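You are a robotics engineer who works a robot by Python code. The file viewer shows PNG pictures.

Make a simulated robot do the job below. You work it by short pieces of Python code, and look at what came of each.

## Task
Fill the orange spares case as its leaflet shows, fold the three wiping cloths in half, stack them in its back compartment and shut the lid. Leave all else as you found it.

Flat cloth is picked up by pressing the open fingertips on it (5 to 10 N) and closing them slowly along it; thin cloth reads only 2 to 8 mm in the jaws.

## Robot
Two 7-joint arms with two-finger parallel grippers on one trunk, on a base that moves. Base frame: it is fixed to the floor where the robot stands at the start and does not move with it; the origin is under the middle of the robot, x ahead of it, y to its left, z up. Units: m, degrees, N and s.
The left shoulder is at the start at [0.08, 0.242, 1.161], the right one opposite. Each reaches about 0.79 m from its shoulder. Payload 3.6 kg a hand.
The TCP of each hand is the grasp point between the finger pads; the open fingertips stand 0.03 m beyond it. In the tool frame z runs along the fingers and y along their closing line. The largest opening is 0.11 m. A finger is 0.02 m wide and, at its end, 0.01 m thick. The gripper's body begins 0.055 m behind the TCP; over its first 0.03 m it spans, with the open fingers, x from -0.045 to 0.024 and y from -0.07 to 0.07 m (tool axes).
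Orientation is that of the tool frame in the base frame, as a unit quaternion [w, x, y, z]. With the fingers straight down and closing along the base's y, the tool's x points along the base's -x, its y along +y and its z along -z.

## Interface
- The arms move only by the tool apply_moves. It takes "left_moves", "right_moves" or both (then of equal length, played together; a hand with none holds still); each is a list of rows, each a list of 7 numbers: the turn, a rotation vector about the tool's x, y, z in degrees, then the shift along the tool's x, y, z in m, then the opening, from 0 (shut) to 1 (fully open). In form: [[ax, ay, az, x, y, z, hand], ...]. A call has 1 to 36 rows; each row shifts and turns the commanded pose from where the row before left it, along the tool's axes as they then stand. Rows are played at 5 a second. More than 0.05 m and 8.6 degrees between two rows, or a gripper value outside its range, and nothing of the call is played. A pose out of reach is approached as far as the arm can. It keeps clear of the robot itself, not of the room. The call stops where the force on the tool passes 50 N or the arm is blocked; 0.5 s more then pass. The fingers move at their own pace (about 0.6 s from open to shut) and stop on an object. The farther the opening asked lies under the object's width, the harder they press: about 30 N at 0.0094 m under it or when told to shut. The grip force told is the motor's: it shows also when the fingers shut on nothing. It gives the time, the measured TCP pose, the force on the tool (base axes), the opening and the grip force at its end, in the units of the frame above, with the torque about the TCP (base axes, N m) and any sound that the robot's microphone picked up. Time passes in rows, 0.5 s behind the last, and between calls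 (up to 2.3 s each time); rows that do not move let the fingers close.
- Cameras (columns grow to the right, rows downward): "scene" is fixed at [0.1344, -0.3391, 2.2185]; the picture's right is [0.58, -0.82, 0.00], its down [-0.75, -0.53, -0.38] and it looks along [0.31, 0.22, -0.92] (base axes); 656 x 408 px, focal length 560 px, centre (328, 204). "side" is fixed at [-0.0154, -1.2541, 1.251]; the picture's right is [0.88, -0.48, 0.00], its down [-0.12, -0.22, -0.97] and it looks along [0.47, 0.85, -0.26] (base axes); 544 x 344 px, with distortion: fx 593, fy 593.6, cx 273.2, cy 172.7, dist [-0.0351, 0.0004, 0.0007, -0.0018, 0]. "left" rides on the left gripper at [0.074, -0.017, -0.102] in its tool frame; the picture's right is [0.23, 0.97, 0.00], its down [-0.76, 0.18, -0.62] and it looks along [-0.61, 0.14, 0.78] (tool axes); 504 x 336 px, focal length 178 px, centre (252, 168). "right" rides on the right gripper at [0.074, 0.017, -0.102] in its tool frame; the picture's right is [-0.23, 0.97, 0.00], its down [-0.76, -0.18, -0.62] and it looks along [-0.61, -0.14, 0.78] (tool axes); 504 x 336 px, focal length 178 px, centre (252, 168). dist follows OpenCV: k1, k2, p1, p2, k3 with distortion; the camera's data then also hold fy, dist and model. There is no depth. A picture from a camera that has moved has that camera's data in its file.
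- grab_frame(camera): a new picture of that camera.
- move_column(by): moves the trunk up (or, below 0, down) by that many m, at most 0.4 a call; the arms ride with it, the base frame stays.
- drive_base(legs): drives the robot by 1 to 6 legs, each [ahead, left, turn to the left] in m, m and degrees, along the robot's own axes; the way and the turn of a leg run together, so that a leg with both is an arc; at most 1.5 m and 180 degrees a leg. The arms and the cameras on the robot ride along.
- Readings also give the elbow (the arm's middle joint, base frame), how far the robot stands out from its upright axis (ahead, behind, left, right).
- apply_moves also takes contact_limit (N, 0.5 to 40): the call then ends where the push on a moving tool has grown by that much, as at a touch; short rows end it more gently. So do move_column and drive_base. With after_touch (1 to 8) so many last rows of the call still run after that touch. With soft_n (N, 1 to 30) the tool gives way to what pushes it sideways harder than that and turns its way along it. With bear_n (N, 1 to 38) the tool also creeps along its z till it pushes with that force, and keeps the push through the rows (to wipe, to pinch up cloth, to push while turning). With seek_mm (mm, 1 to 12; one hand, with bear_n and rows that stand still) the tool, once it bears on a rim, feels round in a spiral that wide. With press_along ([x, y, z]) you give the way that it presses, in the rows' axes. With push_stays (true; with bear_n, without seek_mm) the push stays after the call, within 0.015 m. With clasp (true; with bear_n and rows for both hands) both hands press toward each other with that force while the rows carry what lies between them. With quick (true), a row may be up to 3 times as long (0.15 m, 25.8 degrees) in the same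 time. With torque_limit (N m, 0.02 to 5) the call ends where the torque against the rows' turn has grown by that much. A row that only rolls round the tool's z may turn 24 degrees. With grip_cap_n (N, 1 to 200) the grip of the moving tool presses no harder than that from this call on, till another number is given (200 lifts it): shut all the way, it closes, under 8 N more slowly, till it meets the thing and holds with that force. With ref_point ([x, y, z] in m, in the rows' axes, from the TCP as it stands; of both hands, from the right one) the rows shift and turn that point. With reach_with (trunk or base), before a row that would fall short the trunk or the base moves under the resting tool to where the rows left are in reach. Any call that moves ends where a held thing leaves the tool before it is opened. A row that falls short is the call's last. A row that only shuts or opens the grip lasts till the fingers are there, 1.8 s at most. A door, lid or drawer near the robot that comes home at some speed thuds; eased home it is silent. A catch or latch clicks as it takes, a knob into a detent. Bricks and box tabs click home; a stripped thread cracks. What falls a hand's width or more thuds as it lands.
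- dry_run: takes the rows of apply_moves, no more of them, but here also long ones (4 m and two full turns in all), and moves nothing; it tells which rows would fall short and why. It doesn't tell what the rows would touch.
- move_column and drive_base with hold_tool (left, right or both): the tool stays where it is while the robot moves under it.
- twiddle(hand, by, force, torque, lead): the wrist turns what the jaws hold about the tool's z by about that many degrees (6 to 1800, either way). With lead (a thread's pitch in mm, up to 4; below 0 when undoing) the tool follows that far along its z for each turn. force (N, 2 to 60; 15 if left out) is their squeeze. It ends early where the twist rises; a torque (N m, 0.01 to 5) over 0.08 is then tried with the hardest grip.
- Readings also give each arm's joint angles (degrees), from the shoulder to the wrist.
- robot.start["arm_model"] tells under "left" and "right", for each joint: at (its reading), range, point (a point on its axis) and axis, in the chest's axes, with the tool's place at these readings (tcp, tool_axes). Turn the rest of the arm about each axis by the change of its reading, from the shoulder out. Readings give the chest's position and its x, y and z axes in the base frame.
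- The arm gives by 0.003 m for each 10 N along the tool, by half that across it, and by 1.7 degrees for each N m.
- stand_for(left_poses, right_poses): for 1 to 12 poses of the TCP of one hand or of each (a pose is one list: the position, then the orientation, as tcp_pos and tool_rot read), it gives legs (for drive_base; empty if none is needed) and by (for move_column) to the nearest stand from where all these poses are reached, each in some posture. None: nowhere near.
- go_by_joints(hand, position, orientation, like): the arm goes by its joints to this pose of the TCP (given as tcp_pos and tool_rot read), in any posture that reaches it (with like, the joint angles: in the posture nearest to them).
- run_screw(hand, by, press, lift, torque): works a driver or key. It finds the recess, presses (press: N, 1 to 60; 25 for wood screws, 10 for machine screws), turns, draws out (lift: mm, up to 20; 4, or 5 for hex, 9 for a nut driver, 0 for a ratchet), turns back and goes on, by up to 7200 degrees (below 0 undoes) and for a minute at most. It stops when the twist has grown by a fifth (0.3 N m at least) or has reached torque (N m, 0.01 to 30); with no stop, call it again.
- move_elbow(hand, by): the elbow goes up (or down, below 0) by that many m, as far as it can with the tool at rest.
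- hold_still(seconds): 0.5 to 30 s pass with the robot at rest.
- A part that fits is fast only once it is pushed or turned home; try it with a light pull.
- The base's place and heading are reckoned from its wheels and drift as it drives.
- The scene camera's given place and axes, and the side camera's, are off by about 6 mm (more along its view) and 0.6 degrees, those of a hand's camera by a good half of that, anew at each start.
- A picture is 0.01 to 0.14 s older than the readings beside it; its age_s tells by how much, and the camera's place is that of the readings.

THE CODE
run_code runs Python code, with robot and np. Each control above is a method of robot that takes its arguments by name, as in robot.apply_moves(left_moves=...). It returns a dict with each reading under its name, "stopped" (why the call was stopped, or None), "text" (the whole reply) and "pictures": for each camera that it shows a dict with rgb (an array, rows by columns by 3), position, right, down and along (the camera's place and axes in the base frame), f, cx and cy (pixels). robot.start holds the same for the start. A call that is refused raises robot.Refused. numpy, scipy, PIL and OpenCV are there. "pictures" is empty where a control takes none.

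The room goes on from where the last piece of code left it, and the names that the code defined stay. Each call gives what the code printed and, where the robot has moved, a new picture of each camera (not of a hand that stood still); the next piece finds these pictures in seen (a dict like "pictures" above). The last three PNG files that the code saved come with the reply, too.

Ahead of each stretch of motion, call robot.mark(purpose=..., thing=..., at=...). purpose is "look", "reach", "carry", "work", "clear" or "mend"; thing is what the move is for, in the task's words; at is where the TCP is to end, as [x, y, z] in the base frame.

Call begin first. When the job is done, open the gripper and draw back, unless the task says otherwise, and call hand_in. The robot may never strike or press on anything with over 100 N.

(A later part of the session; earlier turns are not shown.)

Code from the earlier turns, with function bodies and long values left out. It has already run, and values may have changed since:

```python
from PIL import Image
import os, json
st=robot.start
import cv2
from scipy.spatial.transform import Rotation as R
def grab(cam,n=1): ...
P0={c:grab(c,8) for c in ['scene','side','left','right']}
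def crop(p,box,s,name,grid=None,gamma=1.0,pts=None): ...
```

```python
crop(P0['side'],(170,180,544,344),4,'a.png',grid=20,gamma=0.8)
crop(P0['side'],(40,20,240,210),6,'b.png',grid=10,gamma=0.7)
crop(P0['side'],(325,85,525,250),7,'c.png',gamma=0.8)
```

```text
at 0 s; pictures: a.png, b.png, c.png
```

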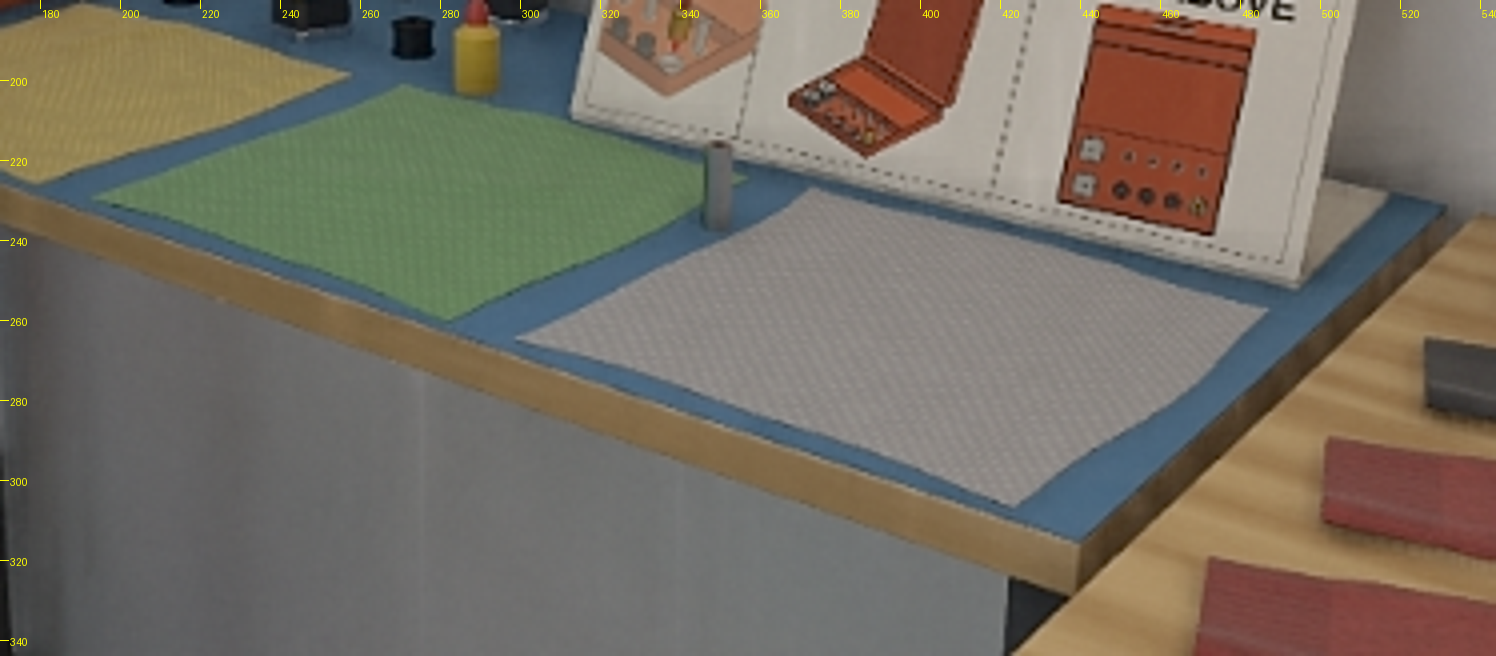

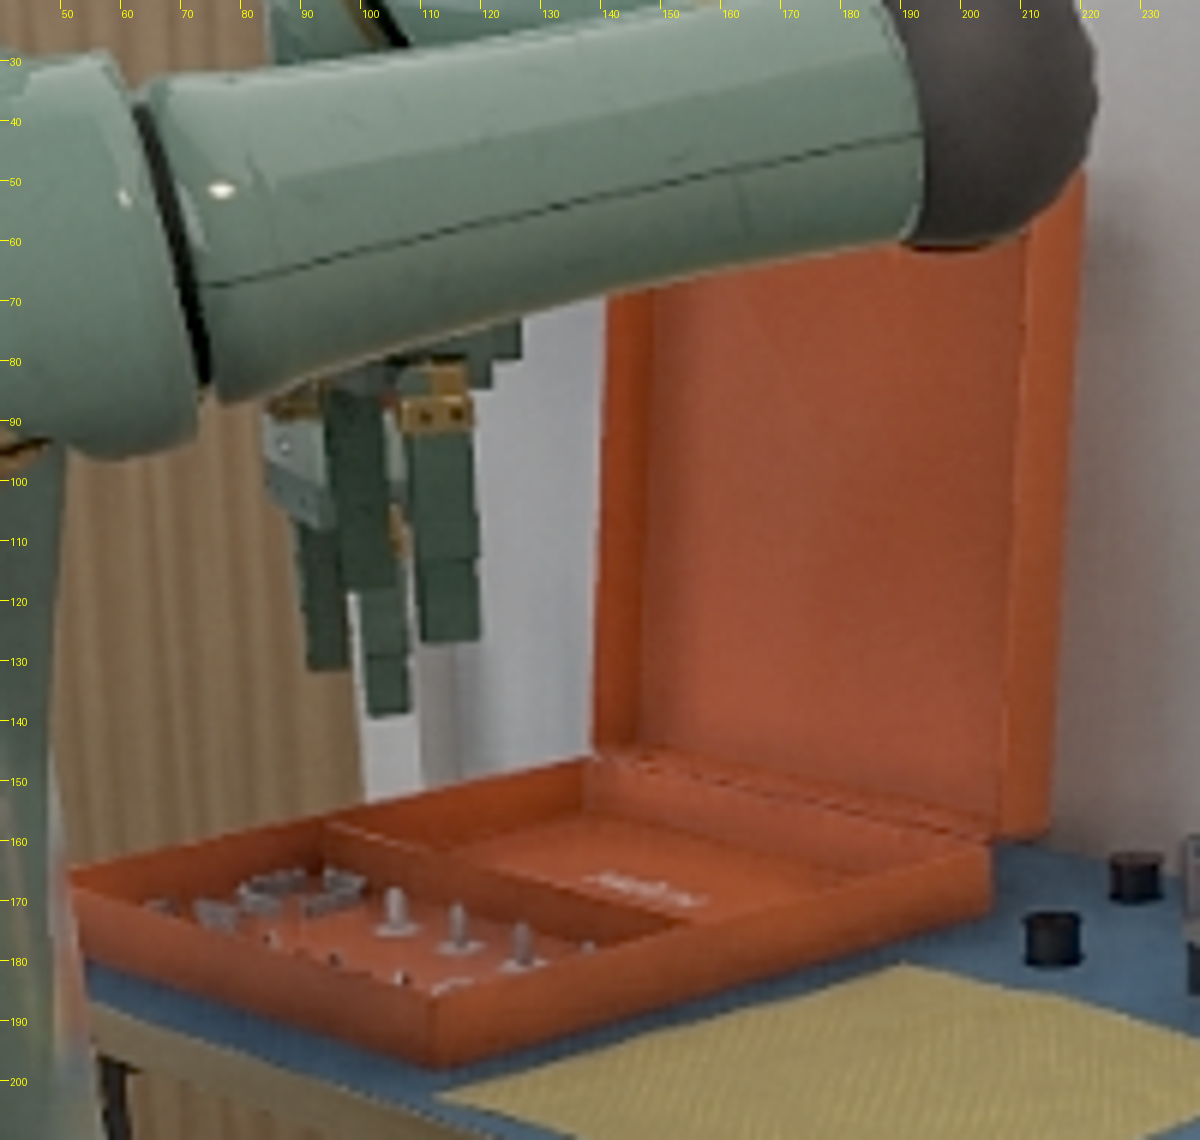

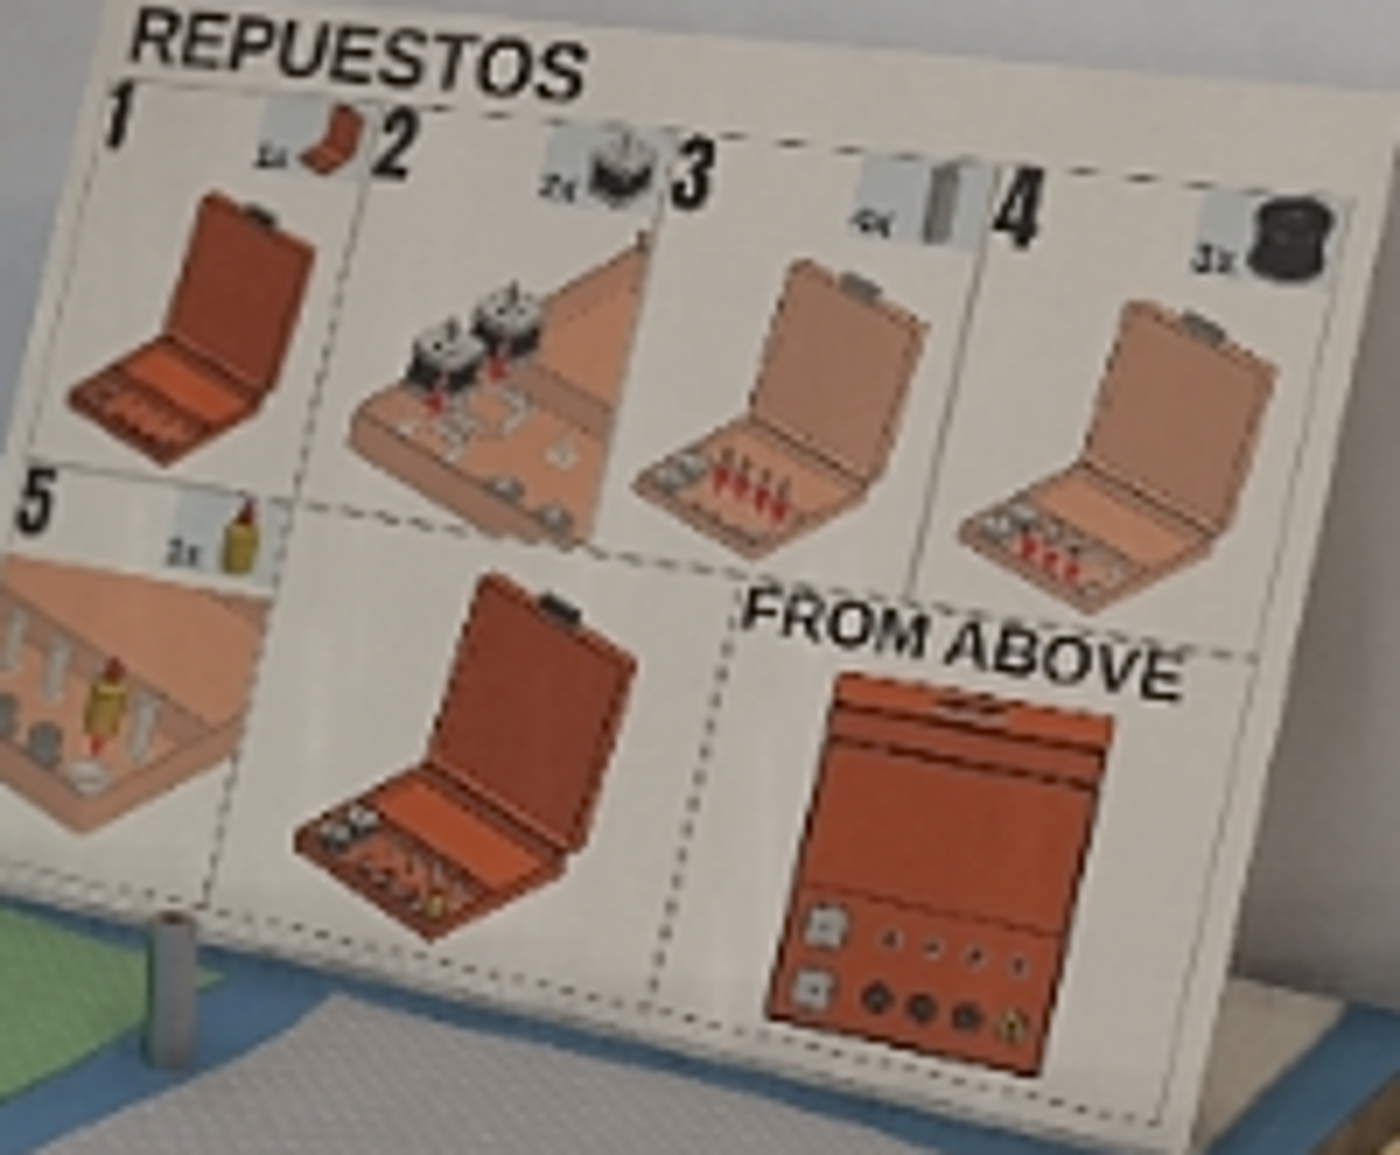

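```python
from scipy.optimize import least_squares
np.set_printoptions(precision=4,suppress=True,linewidth=160)
def camR(p):
    M=np.array([p['right'],p['down'],p['along']],float).T
    U,_,Vt=np.linalg.svd(M); return U@Vt
def proj(p,X,d=None):
    X=np.atleast_2d(X); Rm=camR(p); c=np.array(p['position'],float)
    if d is not None:
        c=c+Rm@d[:3]; Rm=Rm@R.from_rotvec(d[3:]).as_matrix()
    q=(X-c)@Rm; x=q[:,0]/q[:,2]; y=q[:,1]/q[:,2]
    if 'dist' in p:
        k1,k2,p1,p2,k3=p['dist']; r2=x*x+y*y; k=1+k1*r2+k2*r2*r2
        x,y=x*k+2*p1*x*y+p2*(r2+2*x*x), y*k+p1*(r2+2*y*y)+2*p2*x*y
    return np.stack([p['f']*x+p['cx'],p.get('fy',p['f'])*y+p['cy']],1)
def ray(p,uv,d=None):
    Rm=camR(p); c=np.array(p['position'],float)
    if d is not None:
        c=c+Rm@d[:3]; Rm=Rm@R.from_rotvec(d[3:]).as_matrix()
    x=(uv[0]-p['cx'])/p['f']; y=(uv[1]-p['cy'])/p.get('fy',p['f'])
    if 'dist' in p:
        x,y=cv2.undistortPoints(np.array([[[x,y]]]),np.eye(3),np.array(p['dist']))[0,0]
    v=Rm@np.array([x,y,1.]); return c,v/np.linalg.norm(v)
def onz(p,uv,z,d=None):
    c,v=ray(p,uv,d); return c+v*(z-c[2])/v[2]
obs0={'scene':dict(pA=(272.5,134),pB=(278,169),pC=(348.5,183),s1=(290.7,141.8),s2=(300.5,152.7),s3=(327.6,143.5),s4=(455.25,251.25),m1=(319.6,176.2),m2=(358.3,151.3),bt=(374.6,194.5),
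 yBL=(257.2,184),yBR=(344.3,205.3),yFR=(318.75,292.5),gBL=(357.5,207.2),gFL=(332.75,294.75),gFR=(428.25,320),gBR=(447.5,229.5),wBL=(461.25,231),wBR=(555.5,254.5),wFR=(542,348),wFL=(442.5,322),tFR=(554,353.75),
 d1=(169.3,204.7),d2=(186,208.5),d3=(202.5,212.5),d4=(219.3,216.5),b1=(160.7,226.8),b2=(178,231),b3=(195.8,235.3),cBL=(152.5,127),cBR=(256.2,150.3),lfL=(400.25,211.75),lfR=(558,242),lfTL=(421,123.3),lfTR=(605,156)),
'side':dict(pA=(229.4,162.6),pB=(215.4,172.6),pC=(273.2,185),s1=(239.2,159.4),s2=(241.6,163.2),s3=(270.8,164.2),s4=(349.75,216.25),m1=(247.8,175),m2=(297.2,171.6),bt=(289.4,179.2),
 yBL=(190.4,180.6),yBR=(258,198.6),yFR=(179.4,226),yFL=(112.4,202.8),gBL=(271,201),gFL=(193,229.4),gFR=(282.25,260.25),gBR=(357.5,224.75),wFL=(298.5,264.75),wBL=(372.75,226.75),wBR=(487.5,257.5),wFR=(423.75,306.75),tFR=(440,315.5),
 cFR=(112.2,185.8),cBR=(205,160.5),cBL=(138.7,146.2),d1=(105.8,175),d2=(116.5,177.8),d3=(127.2,180.7),lfL=(313,209),lfR=(494.5,251),lfTL=(341,83),lfTR=(526,98.5)),
'left':dict(d1=(219.25,90.5),d2=(183.5,96),d3=(149.5,101.5),d4=(116.5,106.75),b1=(202.5,23.75),b2=(158,32.5),b3=(115.75,40.75),ring=(64.5,49.75)),
'right':dict(d1=(458.9,67.6),d2=(426,84.9),d3=(396.4,100.2),d4=(369.8,114.4),b1=(460.7,26),b2=(422,48.4),b3=(388,68.4),ring=(360.9,88.4),yFL=(313.1,73.1),yFR=(207.3,142.2),gFL=(196.9,151.3),cFR=(334.9,79.6))}
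def tri(rays):
    A=np.zeros((3,3));b=np.zeros(3)
    for c,v in rays:
        M=np.eye(3)-np.outer(v,v);A+=M;b+=M@c
    return np.linalg.solve(A,b)
names=sorted({n for c in obs0 for n in obs0[c]})
X0={n:tri([ray(P0[c],obs0[c][n]) for c in obs0 if n in obs0[c]]) for n in names}
cams=list(obs0)
flat=[n for n in names if n[0] in 'ygw']; flo=['d1','d2','d3','d4','b1','b2','b3']
def res(x):
    D=x[:24].reshape(4,6); X=dict(zip(names,x[24:].reshape(-1,3))); r=[]
    for i,c in enumerate(cams):
        ns=list(obs0[c]); r+=list(((proj(P0[c],[X[n] for n in ns],D[i])-np.array([obs0[c][n] for n in ns]))/0.5).ravel())
        sp,sr=((0.006,0.6) if i<2 else (0.004,0.45))
        r+=list(D[i,:3]/sp)+list(D[i,3:]/np.radians(sr))
    for g in (flat,flo,['pA','pB','pC'],['s1','s2','s3','s4']):
        z=np.array([X[n][2] for n in g]); r+=list((z-z.mean())/0.0005)
    return np.array(r)
s=least_squares(res,np.r_[np.zeros(24),np.concatenate([X0[n] for n in names])],loss='soft_l1',f_scale=2)
DC=dict(zip(cams,s.x[:24].reshape(4,6))); X1=dict(zip(names,s.x[24:].reshape(-1,3)))
for c in cams: print(c,DC[c][:3],np.degrees(DC[c][3:]))
for n in names: print(n,X0[n],X1[n])
print(np.sqrt(np.mean(s.fun**2)))
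```

```text
scene [-0.0025 -0.0002  0.0008] [-0.1062 -0.7775 -0.2076]
side [ 0.0008  0.0025 -0.0018] [-0.5835 -0.069   0.2581]
left [-0.0006 -0.0023 -0.0027] [ 0.1809 -0.2093  0.0147]
right [0.0023 0.0032 0.0016] [-0.1277  0.1232  0.5381]
b1 [0.2906 0.3442 0.7901] [0.2843 0.3468 0.8023]
b2 [0.3093 0.2969 0.7895] [0.3026 0.3002 0.8022]
b3 [0.3284 0.2493 0.789 ] [0.321  0.2536 0.802 ]
bt [ 0.6748 -0.0994  0.8797] [ 0.677  -0.0803  0.8548]
cBL [0.498  0.5224 0.858 ] [0.4958 0.5574 0.83  ]
cBR [0.6043 0.2406 0.8607] [0.6049 0.2678 0.8336]
cFR [0.3046 0.1437 0.8496] [0.3098 0.1545 0.8317]
d1 [0.3497 0.3643 0.8097] [0.347  0.3714 0.8021]
d2 [0.368  0.3206 0.8084] [0.3648 0.3264 0.8021]
d3 [0.3858 0.2766 0.8075] [0.3824 0.2818 0.8021]
d4 [0.4103 0.2329 0.7878] [0.4002 0.237  0.8021]
gBL [ 0.6401 -0.0726  0.8238] [ 0.6415 -0.0524  0.7975]
gBR [ 0.7249 -0.3018  0.8218] [ 0.7276 -0.2864  0.7973]
gFL [ 0.4075 -0.1458  0.8076] [ 0.4053 -0.1381  0.7974]
gFR [ 0.4918 -0.3852  0.82  ] [ 0.491  -0.3715  0.7975]
lfL [ 0.6947 -0.1732  0.8244] [ 0.6972 -0.155   0.7984]
lfR [ 0.8587 -0.5539  0.8263] [ 0.8648 -0.5417  0.8   ]
lfTL [ 0.7946 -0.1275  1.1018] [ 0.8    -0.1099  1.0799]
lfTR [ 0.9599 -0.5065  1.102 ] [ 0.9679 -0.4949  1.0802]
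m1 [0.6429 0.0544 0.8577] [0.6443 0.0771 0.8315]
m2 [0.7636 0.0109 0.8615] [0.7678 0.0334 0.8341]
pA [0.6777 0.2413 0.8455] [0.6798 0.269  0.8175]
pB [0.6003 0.1635 0.844 ] [0.6006 0.1885 0.8175]
pC [ 0.6768 -0.0172  0.8444] [0.6792 0.0044 0.8175]
ring [0.3401 0.2054 0.8089] [0.3394 0.2059 0.8153]
s1 [0.6776 0.1761 0.8688] [0.6801 0.2023 0.8411]
s2 [0.6654 0.1346 0.8687] [0.6677 0.1598 0.8411]
s3 [0.7312 0.0915 0.8677] [0.7343 0.1152 0.841 ]
s4 [ 0.668  -0.3488  0.8645] [ 0.6703 -0.3344  0.841 ]
tFR [ 0.5987 -0.6767  0.8179] [ 0.6009 -0.6671  0.795 ]
wBL [ 0.7409 -0.3335  0.8247] [ 0.7452 -0.3175  0.7976]
wBR [ 0.8263 -0.565   0.8235] [ 0.8322 -0.5531  0.7975]
wFL [ 0.5078 -0.4164  0.8199] [ 0.5072 -0.4032  0.7974]
wFR [ 0.5937 -0.6464  0.8198] [ 0.5956 -0.6365  0.7974]
yBL [0.5383 0.1897 0.8235] [0.5371 0.2149 0.7974]
yBR [ 0.6231 -0.0402  0.8237] [ 0.6241 -0.0194  0.7975]
yFL [0.2966 0.1202 0.8145] [0.3008 0.1291 0.7973]
yFR [ 0.3901 -0.113   0.8083] [ 0.3879 -0.1051  0.7975]
0.3419294724310769
at 0 s; pictures: none, as the robot has not moved
```

```python
TH=np.radians(21.3)
U=np.array([np.cos(TH),np.sin(TH),0]);V=np.array([-np.sin(TH),np.cos(TH),0]);Z=np.array([0,0,1.])
T=np.array([U,V,Z]).T
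def t2b(p): return T@np.array(p,float)
def b2t(p): return T.T@np.array(p,float)
for n in names: print(n,b2t(X1[n]))
print('nests (left cam), wall tops')
for n,uv in dict(n1_back_a=(1058/4,412/4),n1_back_b=(1165/4,399/4),n1_front_a=(1042/4,246/4),n1_front_b=(1162/4,226/4),n1_r_a=(1020/4,278/4),n1_r_b=(1035/4,397/4),n1_l_a=(1186/4,248/4),n1_l_b=(1184/4,374/4),n2_back_a=(1031/4,150/4),n2_back_b=(1161/4,126/4),n2_r=(1000/4,124/4),n2_l=(1186/4,88/4)).items():
    print(n,b2t(onz(P0['left'],uv,0.813,DC['left'])))
for n,uv,z in [('div_r',(385/4,577/4),0.826),('div_l',(1254/4,459/4),0.826),('lwall_floor',(1238/4,425/4),0.802),('lwall_floor2',(1253/4,20/4),0.802),('rim_l',(1297/4,100/4),0.832),('rwall_floor',(420/4,535/4),0.802),('fr_floor',(58/4,35/4),0.802)]:
    print(n,b2t(onz(P0['left'],uv,z,DC['left'])))
for n,uv,z in [('cFL',(109.5,228.3),0.832),('n2 front',(130.5,229.5),0.813),('n2 back',(137,213),0.813),('n1 front',(140.5,206.3),0.813),('n1 back',(146,190.3),0.813),('tFL',(102,241.5),0.796),('tback',(260,121.5),0.796),('tback2',(395,151),0.796),
   ('m1a',(317.5,166.5),.8315),('m1b',(329.8,173.5),.8315),('m1c',(321.8,186.2),.8315),('m1d',(309.2,178.5),.8315),('m2a',(351,143.8),.8315),('m2b',(366.8,144.7),.8315),('m2c',(365.5,159),.8315),('m2d',(349.8,157.8),.8315)]:
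    print(n,b2t(onz(P0['scene'],uv,z,DC['scene'])))
def onplane(p,uv,n,dd,d=None):
    c,v=ray(p,uv,d); return c+v*(dd-c@n)/(v@n)
vR=b2t(X1['cBR'])[1]
for n,uv in [('lid rim R',(243,70)),('lid outer R',(247.7,59.2)),('lid base outer R',(260,139.5))]:
    print(n,b2t(onplane(P0['scene'],uv,V,vR,DC['scene'])))
for n,uv in [('side lid rim',(211,60)),('side lid outer',(220.8,50)),('side lid base outer',(215,158))]:
    print(n,b2t(onplane(P0['side'],uv,V,vR,DC['side'])))
def toolR(yaw,tilt=0,roll=0):
    # yaw (deg) relative to table axes; tilt>0 leans the fingers away from the robot
    M0=np.array([[-1,0,0],[0,1,0],[0,0,-1.]])
    return T@R.from_euler('z',yaw,degrees=True).as_matrix()@R.from_euler('y',-tilt,degrees=True).as_matrix()@R.from_euler('x',roll,degrees=True).as_matrix()@M0
def quat(M):
    q=R.from_matrix(M).as_quat(); return [q[3],q[0],q[1],q[2]]
def q2M(q): return R.from_quat([q[1],q[2],q[3],q[0]]).as_matrix()
def pose(p,M): return [float(a) for a in list(p)+quat(M)]
print(robot.stand_for(left_poses=[pose([.768,.033,.835],toolR(0)),pose([.25,.44,.84],toolR(0)),pose([.68,.269,.835],toolR(0)),pose([.339,.206,.84],toolR(0))]))
```

```text
b1 [0.3909 0.2198 0.8023]
b2 [0.391  0.1697 0.8022]
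b3 [0.3912 0.1196 0.802 ]
bt [ 0.6016 -0.3207  0.8548]
cBL [0.6644 0.3392 0.83  ]
cBR [0.6609 0.0297 0.8336]
cFR [0.3448 0.0314 0.8317]
d1 [0.4582 0.22   0.8021]
d2 [0.4584 0.1716 0.8021]
d3 [0.4586 0.1237 0.8021]
d4 [0.459  0.0754 0.8021]
gBL [ 0.5787 -0.2819  0.7975]
gBR [ 0.5739 -0.5311  0.7973]
gFL [ 0.3274 -0.2759  0.7974]
gFR [ 0.3225 -0.5244  0.7975]
lfL [ 0.5933 -0.3977  0.7984]
lfR [ 0.6089 -0.8188  0.8   ]
lfTL [ 0.7054 -0.393   1.0799]
lfTR [ 0.7221 -0.8127  1.0802]
m1 [ 0.6283 -0.1622  0.8315]
m2 [ 0.7274 -0.2478  0.8341]
pA [0.7311 0.0037 0.8175]
pB [ 0.6281 -0.0426  0.8175]
pC [ 0.6344 -0.2426  0.8175]
ring [0.391  0.0685 0.8153]
s1 [ 0.7071 -0.0586  0.8411]
s2 [ 0.6802 -0.0936  0.8411]
s3 [ 0.726  -0.1594  0.841 ]
s4 [ 0.503 -0.555  0.841]
tFR [ 0.3176 -0.8398  0.795 ]
wBL [ 0.579  -0.5665  0.7976]
wBR [ 0.5744 -0.8176  0.7975]
wFL [ 0.3261 -0.5599  0.7974]
wFR [ 0.3237 -0.8094  0.7974]
yBL [0.5784 0.0051 0.7974]
yBR [ 0.5744 -0.2448  0.7975]
yFL [0.3271 0.011  0.7973]
yFR [ 0.3232 -0.2389  0.7975]
nests (left cam), wall tops
n1_back_a [0.4789 0.276  0.813 ]
n1_back_b [0.4796 0.31   0.813 ]
n1_front_a [0.4322 0.2761 0.813 ]
n1_front_b [0.4322 0.3095 0.813 ]
n1_r_a [0.4393 0.2689 0.813 ]
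n1_r_b [0.4731 0.2692 0.813 ]
n1_l_a [0.4385 0.3161 0.813 ]
n1_l_b [0.4727 0.3159 0.813 ]
n2_back_a [0.4102 0.2757 0.813 ]
n2_back_b [0.4101 0.3094 0.813 ]
n2_r [0.4038 0.2685 0.813 ]
n2_l [0.4033 0.3157 0.813 ]
div_r [0.4984 0.0333 0.826 ]
div_l [0.4978 0.3355 0.826 ]
lwall_floor [0.4957 0.3363 0.802 ]
lwall_floor2 [0.3926 0.3342 0.802 ]
rim_l [0.4089 0.3375 0.832 ]
rwall_floor [0.4944 0.0328 0.802 ]
fr_floor [0.352 0.034 0.802]
cFL [0.3463 0.3376 0.832 ]
n2 front [0.3616 0.2911 0.813 ]
n2 back [0.4103 0.2919 0.813 ]
n1 front [0.431 0.29  0.813]
n1 back [0.4793 0.293  0.813 ]
tFL [0.3152 0.3605 0.796 ]
tback [0.7733 0.0571 0.796 ]
tback2 [ 0.7735 -0.3458  0.796 ]
m1a [ 0.6555 -0.1492  0.8315]
m1b [ 0.643  -0.1873  0.8315]
m1c [ 0.6008 -0.1757  0.8315]
m1d [ 0.6148 -0.1365  0.8315]
m2a [ 0.7467 -0.2222  0.8315]
m2b [ 0.7546 -0.2657  0.8315]
m2c [ 0.7101 -0.2722  0.8315]
m2d [ 0.7032 -0.2292  0.8315]
lid rim R [0.7009 0.0297 1.1519]
lid outer R [0.7348 0.0297 1.1479]
lid base outer R [0.6986 0.0297 0.8305]
side lid rim [0.6957 0.0297 1.113 ]
side lid outer [0.7351 0.0297 1.1381]
side lid base outer [0.6993 0.0297 0.8332]
{'stopped': None, 'text': 'legs: [[0.225, -0.225, 0.0], [0.0, 0.0, -15.0]]\nby: 0.0', 'legs': [[0.225, -0.225, 0.0], [0.0, 0.0, -15.0]], 'by': 0.0, 'pictures': {}}
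at 0 s; pictures: scene, side
```

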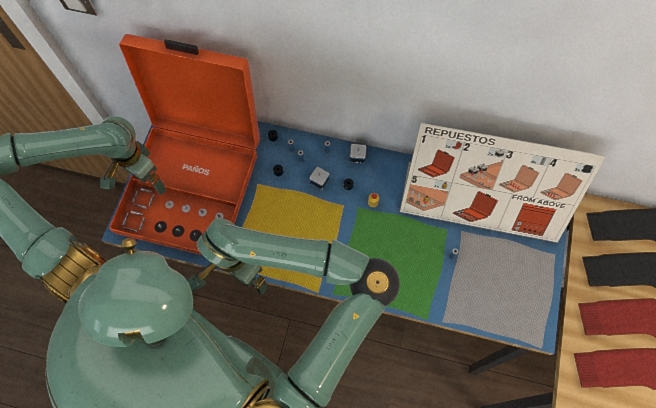

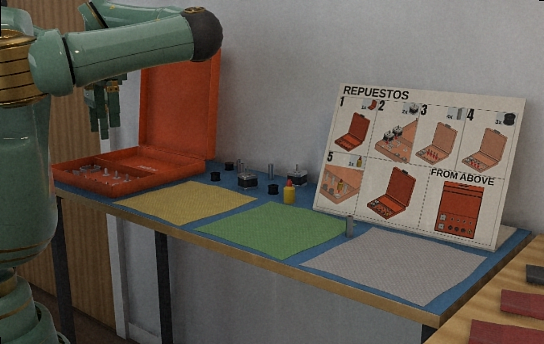

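```python
AM=st['arm_model']
def fk(h,q):
    m=AM[h]; Rm=np.eye(3); t=np.zeros(3); pts=[]
    for i in range(7):
        a=np.array(m['axis'][i]);a=a/np.linalg.norm(a);p=np.array(m['point'][i])
        pts.append(Rm@p+t)
        Ri=R.from_rotvec(a*np.radians(q[i]-m['at'][i])).as_matrix()
        t=Rm@(p-Ri@p)+t; Rm=Rm@Ri
    return Rm@np.array(m['tcp'])+t, Rm@np.array(m['tool_axes']).T, np.array(pts)
CH=np.array(st['chest axes']).T; CP=np.array(st['chest position'])
for h in ('left','right'):
    p,M,pts=fk(h,AM[h]['at']); print(CH@p+CP, CH@M, CH@pts[3]+CP)
S=dict(st)
def cur(h): return np.array(S[h+'_tcp_pos'],float), q2M(S[h+'_tool_rot'])
def row(p0,M0,p1,M1,g):
    return [float(a) for a in list(np.degrees(R.from_matrix(M0.T@M1).as_rotvec()))+list(M0.T@(p1-p0))+[g]]
def rel(bu,bv,bh,pt,M):
    # pose in table coords -> the same pose relative to a robot standing at (bu,bv), heading bh to the table, expressed for the present stand
    Rb=R.from_euler('z',bh,degrees=True).as_matrix()
    return Rb.T@(np.array(pt)-np.array([bu,bv,0])), Rb.T@T.T@M
def test(h,b,lst):
    p0,M0=cur(h); rows=[]
    for pt,M in lst:
        p,Mm=rel(*b,pt,M); rows.append(row(p0,M0,p,Mm,1.0)); p0,M0=p,Mm
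    r=robot.dry_run(**{h+'_moves':rows}); return r['text']
tg=dict(m1=((.628,-.162,.845),toolR(20)),m2=((.727,-.248,.845),toolR(-10)),n1=((.456,.293,.85),toolR(0)),n2=((.386,.293,.85),toolR(0)),n2b=((.386,.293,.85),toolR(90)),s3=((.726,-.159,.845),toolR(20)),s4=((.503,-.555,.845),toolR(0)),pA=((.731,-.005,.83),toolR(75,20)),b1=((.391,.22,.84),toolR(45)))
for h,b in [('right',(0.12,0.08,0)),('left',(0.12,-0.30,0))]:
    for n,(pt,M) in tg.items():
        print(h,n,test(h,b,[((0.5,b[1]+(0.25 if h=='left' else -0.15),1.0),toolR(0)),((pt[0],pt[1],0.95),M),(pt,M)]))
```

```text
[0.351  0.4169 0.9433] [[-1.     -0.0018  0.0059]
 [-0.0018  1.      0.0021]
 [-0.0059  0.0021 -1.    ]] [0.1057 0.5497 1.2134]
[0.2831 0.0185 1.0443] [[-0.9999 -0.0067 -0.0051]
 [-0.0067  1.     -0.0029]
 [ 0.0052 -0.0028 -0.9999]] [ 0.3905 -0.2487  1.2055]
right m1 every row is in reach
right m2 every row is in reach
right n1 right hand would fall short: row 2, 3 (row 2: joint 2 at its end (1 is at the shoulder); short by 0.015 m and 0.0 degrees; no clear posture reaches the last pose from here; it does with the base 0.071 m ahead and 0.071 to the left; it does with the tool turned by [11.0, 11.0, 0.0] degrees about the base axes; with reach_with the robot looks for a place from which the rows are in reach)
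right n2 right hand would fall short: row 2, 3 (row 2: joint 2 at its end (1 is at the shoulder); short by 0.026 m and 2.0 degrees; no clear posture reaches the last pose from here; it does with the base 0.0 m ahead and 0.1 to the left; it does with the tool turned by [11.0, 11.0, 0.0] degrees about the base axes; with reach_with the robot looks for a place from which the rows are in reach)
right n2b right hand would fall short: row 2, 3 (row 2: joint 2, 7 at its end (1 is at the shoulder); short by 0.044 m and 10.0 degrees; no clear posture reaches the last pose from here; it does with the base 0.0 m ahead and 0.1 to the left; it does with the tool turned by [11.0, 11.0, 0.0] degrees about the base axes; with reach_with the robot looks for a place from which the rows are in reach)
right s3 right hand would fall short: row 2, 3 (row 2: joint 7 at its end (1 is at the shoulder); short by 0.06 m and 5.0 degrees; another posture of the arm reaches the last pose; with reach_with the robot looks for a place from which the rows are in reach)
right s4 right hand would fall short: row 2, 3 (row 2: joint 3, 7 at its end (1 is at the shoulder); short by 0.242 m and 0.0 degrees; another posture of the arm reaches the last pose; with reach_with the robot looks for a place from which the rows are in reach)
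right pA right hand would fall short: row 2, 3 (row 2: joint 7 at its end (1 is at the shoulder); short by 0.113 m and 35.0 degrees; another posture of the arm reaches the last pose; with reach_with the robot looks for a place from which the rows are in reach)
right b1 right hand would fall short: row 2, 3 (row 2: the arm would meet the robot's body; short by 0.081 m and 11.0 degrees; another posture of the arm reaches the last pose; with reach_with the robot looks for a place from which the rows are in reach)
left m1 every row is in reach
left m2 every row is in reach
left n1 every row is in reach
left n2 every row is in reach
left n2b every row is in reach
left s3 every row is in reach
left s4 left hand would fall short: row 2, 3 (row 2: the arm would meet the other arm; short by 0.206 m and 0.0 degrees; no clear posture reaches the last pose from here; it does with the base 0.0 m ahead and -0.1 to the left; it does with the tool turned by [-30.0, 0.0, 0.0] degrees about the base axes; with reach_with the robot looks for a place from which the rows are in reach)
left pA every row is in reach
left b1 every row is in reach
at 0 s; pictures: scene, side
```

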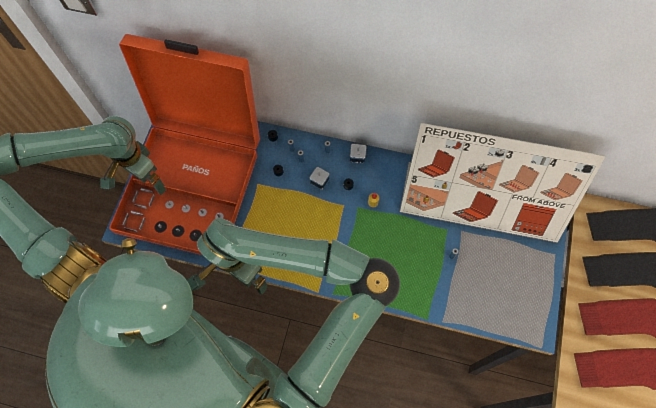

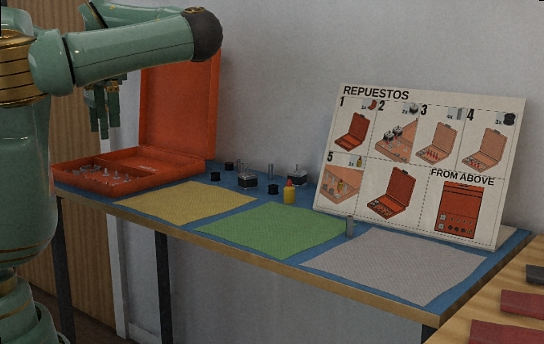

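```python
def ik(h,p,M,q0,w=0.02,CH=None,CP=None):
    CH=np.array(S['chest axes']).T if CH is None else CH; CP=np.array(S['chest position']) if CP is None else CP
    pc=CH.T@(np.array(p)-CP); Mc=CH.T@M; rg=np.array(AM[h]['range']); q0=np.clip(q0,rg[:,0]+1,rg[:,1]-1)
    def f(q):
        a,B,_=fk(h,q); return np.r_[(a-pc)*100,R.from_matrix(Mc.T@B).as_rotvec()*20,w*np.radians(q-q0)]
    s=least_squares(f,q0,bounds=(rg[:,0],rg[:,1])); return s.x,np.linalg.norm(s.fun[:6]),CH@fk(h,s.x)[2][3]+CP
M0=np.diag([-1,1,-1.])
rng=np.random.default_rng(0)
for k in range(8):
    q,e,el=ik('right',[0.30,-0.42,1.0],M0,rng.uniform(*np.array(AM['right']['range']).T))
    print(q.round(0),round(e,3),el)
p0,Mr=cur('right')
print(robot.dry_run(right_moves=[row(p0,Mr,np.array([0.33,-0.40,1.0]),M0,1)])['text'])
for b in [(0.09,-0.27,-21.3),(0.10,-0.29,-12)]:
    for n in ['m1','m2','n1','n2','s3','pA','b1']:
        pt,M=tg[n]
        print(b,n,test('left',b,[((0.55,0.0,1.0),toolR(0)),((pt[0],pt[1],0.95),M),(pt,M)]))
```

```text
[ 93.  40. -54.   2. 164. 164.  68.] 24.717 [ 0.3357 -0.423   1.1509]
[ 164.    3.  137.  135. -138.  -33.  -63.] 0.0 [ 0.2341 -0.2762  1.4325]
[137. -18. 116. 135. -91. -67. -85.] 0.0 [ 0.3308 -0.1723  1.3366]
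[ -43.   77.   64.  135. -135.  130.  167.] 0.0 [ 0.0508 -0.5514  1.123 ]
[  -9.   68.   38.  135. -164.  161.  142.] 0.0 [ 0.0699 -0.5379  1.0596]
[  23.  126.  -29.  135.  -90.   68. -172.] 0.202 [ 0.0642 -0.502   1.3356]
[  23.  126.  -29.  135.  -90.   68. -172.] 0.202 [ 0.0641 -0.5021  1.3355]
[  -1.  147.  -46.  132. -164.  -22.  -57.] 7.364 [ 0.1476 -0.4293  1.4037]
right hand would fall short: row 1 (row 1: joint 4 at its end (1 is at the shoulder); short by 0.233 m and 0.0 degrees; another posture of the arm reaches the last pose; with reach_with the robot looks for a place from which the rows are in reach)
(0.09, -0.27, -21.3) m1 every row is in reach
(0.09, -0.27, -21.3) m2 every row is in reach
(0.09, -0.27, -21.3) n1 every row is in reach
(0.09, -0.27, -21.3) n2 every row is in reach
(0.09, -0.27, -21.3) s3 every row is in reach
(0.09, -0.27, -21.3) pA every row is in reach
(0.09, -0.27, -21.3) b1 every row is in reach
(0.1, -0.29, -12) m1 every row is in reach
(0.1, -0.29, -12) m2 every row is in reach
(0.1, -0.29, -12) n1 every row is in reach
(0.1, -0.29, -12) n2 every row is in reach
(0.1, -0.29, -12) s3 every row is in reach
(0.1, -0.29, -12) pA every row is in reach
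(0.1, -0.29, -12) b1 every row is in reach
at 0 s; pictures: scene, side
```

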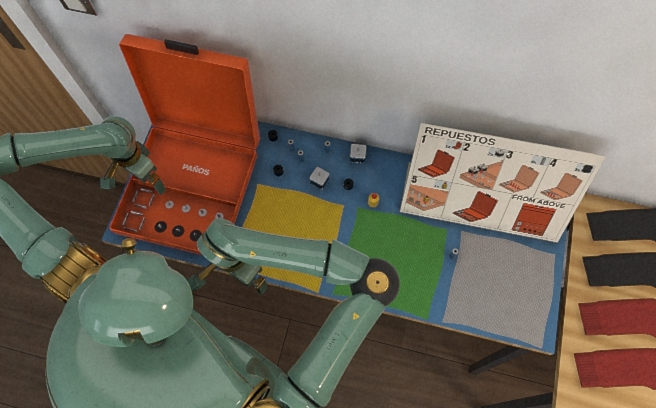

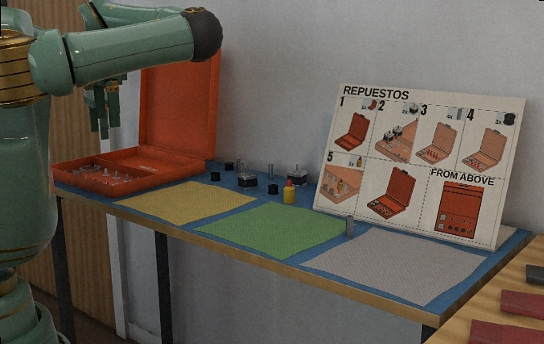

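```python
from PIL import ImageDraw
def toolcam(p,tp,tM):
    q=dict(p); q['position']=tM.T@(np.array(p['position'])-tp)
    for k in ('right','down','along'): q[k]=tM.T@np.array(p[k])
    return q
TC={h:toolcam(P0[h],*cur(h)) for h in ('left','right')}
for h in TC: print(h,[TC[h][k] for k in ('position','right','down','along')])
def over(p,box,s,name,curves=(),pts=(),gamma=0.7,d=None,grid=10):
    crop(p,box,s,name,grid=grid,gamma=gamma)
    im=Image.open(name); dr=ImageDraw.Draw(im)
    for c in curves:
        uv=(proj(p,c,d)-np.array(box[:2]))*s
        dr.line([tuple(a) for a in uv],fill=(0,255,255),width=1)
    for X in pts:
        x,y=(proj(p,X,d)[0]-np.array(box[:2]))*s
        dr.line([(x-4,y),(x+4,y)],fill=(255,0,255));dr.line([(x,y-4),(x,y+4)],fill=(255,0,255))
    im.save(name)
def fingers(w):
    cs=[]
    for sg in (-1,1):
        y=sg*w/2; yo=sg*(w/2+0.01)
        cs+= [np.array([[.01,y,-.03],[.01,y,.03],[-.01,y,.03],[-.01,y,-.03]]),np.array([[.01,y,.03],[.01,yo,.03],[.01,yo,0.0]])]
    return cs
over(TC['left'],(110,95,390,225),5.5,'a.png',fingers(0.11),gamma=0.55)
over(TC['right'],(110,95,390,225),5.5,'b.png',fingers(0.11),gamma=0.55)
for uv in [(100,174),(127,182),(135,184)]: print(b2t(onz(P0['scene'],uv,0,DC['scene'])))
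print(b2t(onz(P0['left'],(340,92),0,DC['left'])),b2t(onz(P0['left'],(500,70),0,DC['left'])))
for z in (0.75,0.8,0.85,0.9):
  print(z,[b2t(onz(P0['scene'],uv,z,DC['scene'])) for uv in [(581,194),(568,270),(553,406)]],[b2t(onz(P0['side'],uv,z,DC['side'])) for uv in [(540,233),(424,343)]])
print([b2t(onz(P0['scene'],uv,0,DC['scene'])) for uv in [(472,369)]])
```

```text
left [array([ 0.0736, -0.0166, -0.1008]), array([0.227 , 0.9739, 0.0014]), array([-0.7616,  0.1783, -0.6229]), array([-0.607 ,  0.1404,  0.7822])]
right [array([ 0.0745,  0.0182, -0.1017]), array([-0.2287,  0.9734,  0.0002]), array([-0.7606, -0.1787, -0.6241]), array([-0.6076, -0.1429,  0.7813])]
[0.7797 0.8984 0.    ]
[0.7724 0.7678 0.    ]
[0.772  0.7301 0.    ]
[0.7567 0.7143 0.    ] [0.7617 1.5181 0.    ]
0.75 [array([ 0.7914, -0.8851,  0.75  ]), array([ 0.5577, -0.8694,  0.75  ]), array([ 0.201 , -0.8649,  0.75  ])] [array([ 0.8991, -0.8248,  0.75  ]), array([ 0.3  , -0.825,  0.75 ])]
0.8 [array([ 0.7645, -0.8672,  0.8   ]), array([ 0.5388, -0.8522,  0.8   ]), array([ 0.1943, -0.8477,  0.8   ])] [array([ 0.7618, -0.8589,  0.8   ]), array([ 0.2228, -0.8591,  0.8   ])]
0.85 [array([ 0.7376, -0.8494,  0.85  ]), array([ 0.5199, -0.8349,  0.85  ]), array([ 0.1875, -0.8306,  0.85  ])] [array([ 0.6245, -0.893 ,  0.85  ]), array([ 0.1455, -0.8931,  0.85  ])]
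0.9 [array([ 0.7107, -0.8316,  0.9   ]), array([ 0.5009, -0.8176,  0.9   ]), array([ 0.1807, -0.8135,  0.9   ])] [array([ 0.4872, -0.9271,  0.9   ]), array([ 0.0682, -0.9272,  0.9   ])]
[array([ 0.3603, -0.8109,  0.    ])]
at 0 s; pictures: a.png, b.png
```

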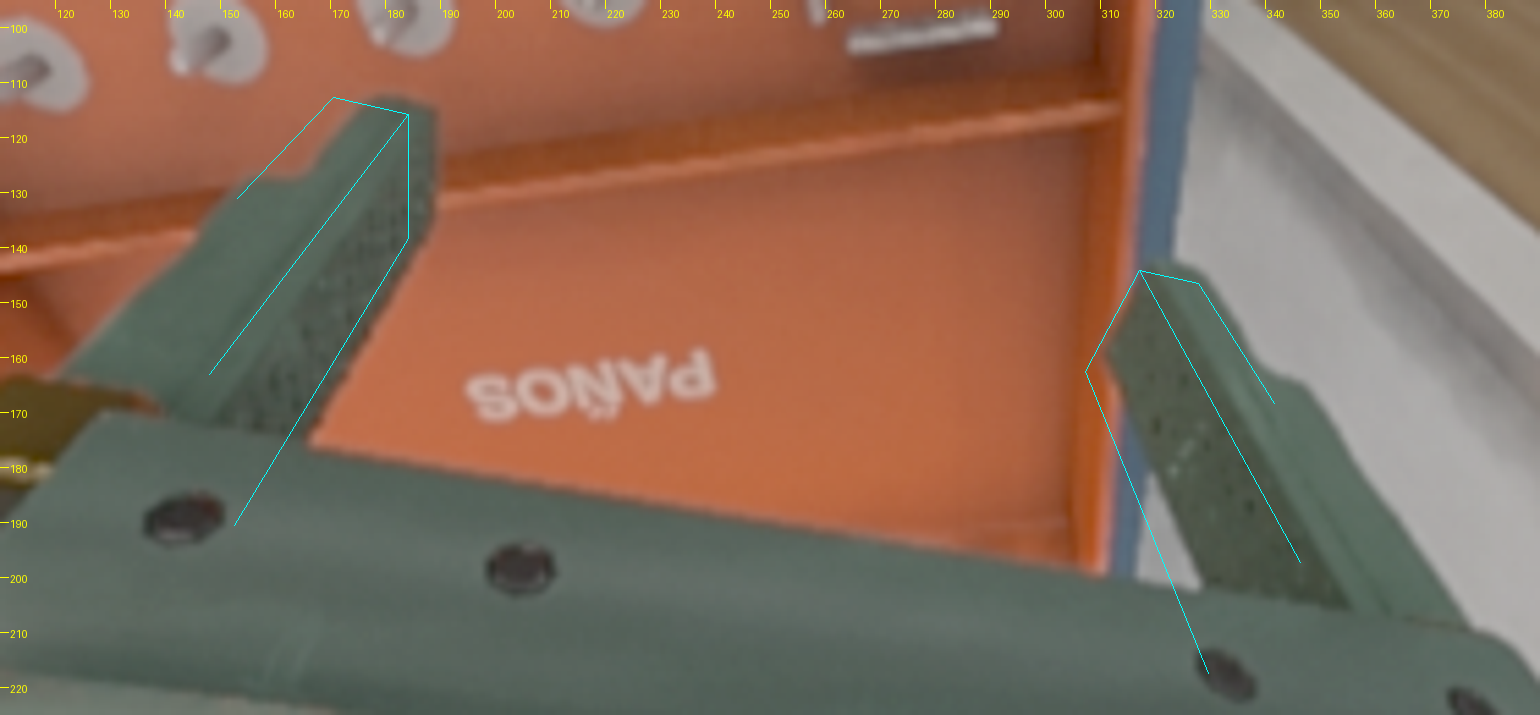

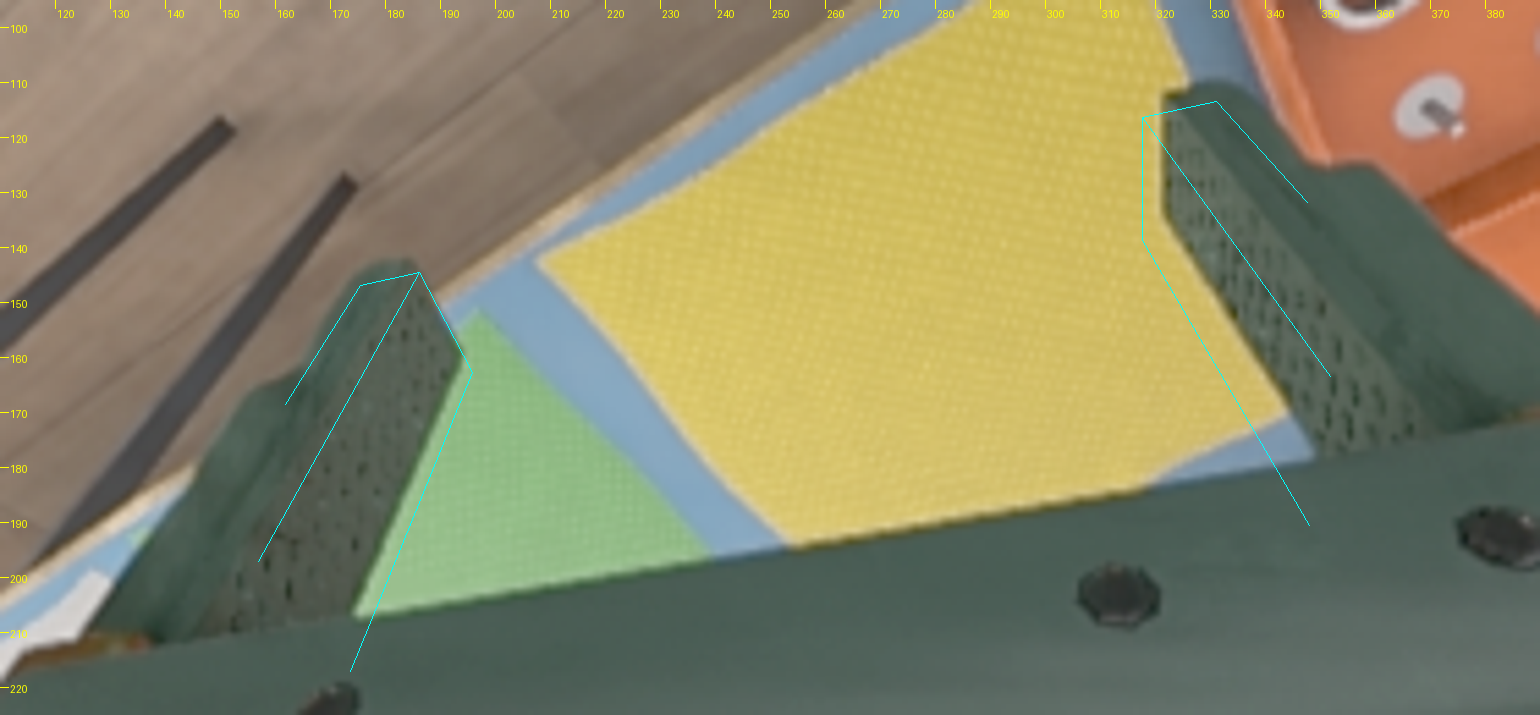

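```python
def upd(r,show=True):
    global S
    S={**S,**{k:v for k,v in r.items() if k not in('pictures',)}}
    if show:
        out=['stopped: %s'%r['stopped']]
        for h in ('left','right'):
            out.append('%s t=%s F=%s w=%s gf=%s'%(h,b2t(S[h+'_tcp_pos']),S[h+'_force'],S[h+'_grip_width'],S[h+'_grasp_force']))
        print(' | '.join(out))
    return r
b=t2b([0.085,-0.27,0])
robot.mark(purpose='reach',thing='motors',at=[0.351+b[0],0.414+b[1],0.9425])
r=upd(robot.drive_base(legs=[[float(b[0]-0.0012),float(b[1]-0.0043),0]]))
print(r['text'])
```

```text
stopped: None | left t=[ 0.5626 -0.021   0.9427] F=[0.2, -0.1, -0.1] w=0.11 gf=0.1 | right t=[ 0.3555 -0.3685  1.0436] F=[0.4, 0.0, 0.1] w=0.11 gf=0.1
clock: 2.9
left_tcp_pos: [0.5318, 0.1848, 0.9427]
left_tool_rot: [0.003, -0.002, 1.0, 0.001]
left_force: [0.2, -0.1, -0.1]
left_wrist_torque: [0.02, 0.03, 0.01]
left_grip_width: 0.11
left_grasp_force: 0.1
left_joint angles: [12.7, 100.7, -15.5, 126.5, 116.7, -87.4, 60.3]
left_elbow: [0.286, 0.3171, 1.2132]
right_tcp_pos: [0.4651, -0.2142, 1.0436]
right_tool_rot: [-0.004, -0.004, 1.0, -0.002]
right_force: [0.4, 0.0, 0.1]
right_wrist_torque: [-0.01, 0.06, 0.01]
right_grip_width: 0.11
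right_grasp_force: 0.1
right_joint angles: [106.8, 6.5, -80.7, 122.8, -116.9, 116.1, -101.7]
right_elbow: [0.572, -0.4809, 1.2049]
trunk travel left (down, up): [-0.278, 0.485]
robot x, y, heading: [0.1817, -0.2323, 0.2]
stands out: [0.46, 0.31, 0.62, 0.32]
chest position: [0.2426, -0.2328, 1.1646]
chest axes: [[0.9857, 0.0023, -0.1687], [-0.0023, 1.0, 0.0001], [0.1687, 0.0003, 0.9857]]
at 3 s; pictures: scene, right, left, side
```

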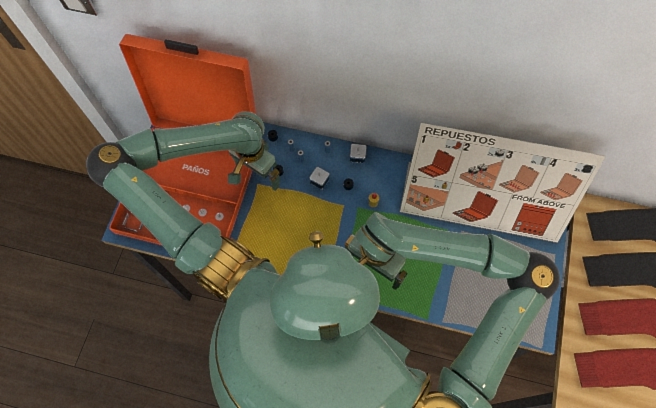

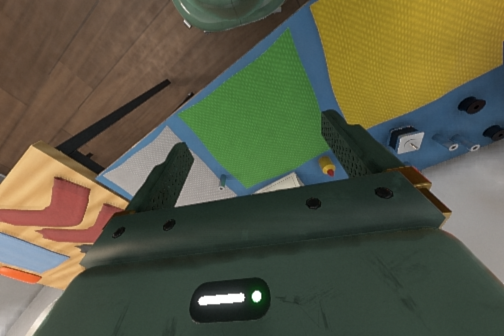

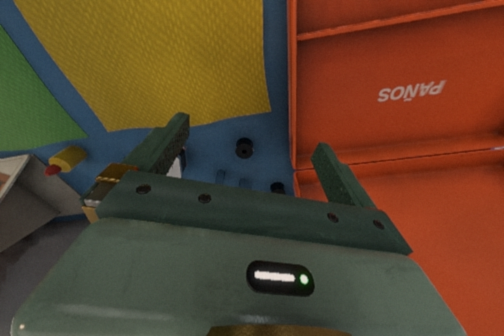

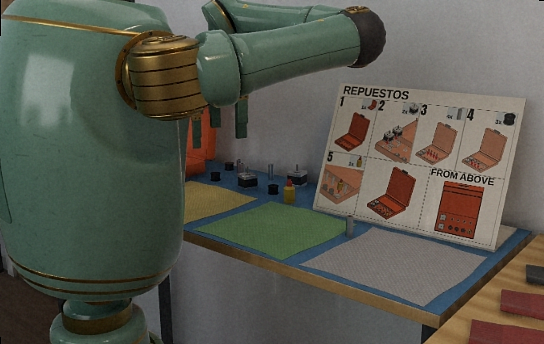

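```python
P1={c:grab(c,5) for c in ['scene','side','left','right']}
# calibrate hand cameras on the pads
def fit_fingers(h,ob):
    def f(d):
        r=[]
        for X,uv in ob['pts']: r+=list((proj(TC[h],X,d)[0]-uv)/0.7)
        for (A,B),uv in ob['lines']:
            a,b=proj(TC[h],[A,B],d); t=(b-a)/np.linalg.norm(b-a); r.append(np.cross(t,np.array(uv)-a)/0.5)
        return np.r_[r,d[:3]/0.003,d[3:]/np.radians(0.35)]
    s=least_squares(f,np.zeros(6)); print(h,s.x[:3],np.degrees(s.x[3:]),s.fun.round(1)); return s.x
for h,sg in (('left',-1),('right',1)):
    al=np.array([-0.074,-sg*0.017,0.095]); al/=np.linalg.norm(al); rt=np.array([-sg*0.017,0.074,0]); rt/=np.linalg.norm(rt)
    print(al,rt,np.cross(al,rt))
    for PP in (P1,):
        t=toolcam(PP[h],*cur(h)); print([t[k] for k in ('position','right','down','along')])
over(P1['left'],(0,0,504,336),3,'a.png',pts=[X1[n] for n in names if (X1[n]-P1['left']['position'])@P1['left']['along']>0.02],d=DC['left'],grid=20)
over(P1['right'],(0,0,504,336),3,'b.png',pts=[X1[n] for n in names if (X1[n]-P1['right']['position'])@P1['right']['along']>0.02],d=DC['right'],grid=20)
crop(P1['scene'],(190,95,330,215),9,'c.png',grid=10,gamma=0.7)
```

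```text
[-0.6085  0.1398  0.7812] [0.2239 0.9746 0.    ] [-0.7613  0.1749 -0.6243]
[array([ 0.0736, -0.0168, -0.1006]), array([0.2275, 0.9738, 0.0008]), array([-0.7621,  0.1785, -0.6225]), array([-0.6063,  0.141 ,  0.7827])]
[-0.6085 -0.1398  0.7812] [-0.2239  0.9746  0.    ] [-0.7613 -0.1749 -0.6243]
[array([ 0.0748,  0.0179, -0.1015]), array([-0.2263,  0.9741,  0.    ]), array([-0.7603, -0.1767, -0.625 ]), array([-0.6087, -0.1414,  0.7806])]
at 3 s; pictures: a.png, b.png, c.png
```

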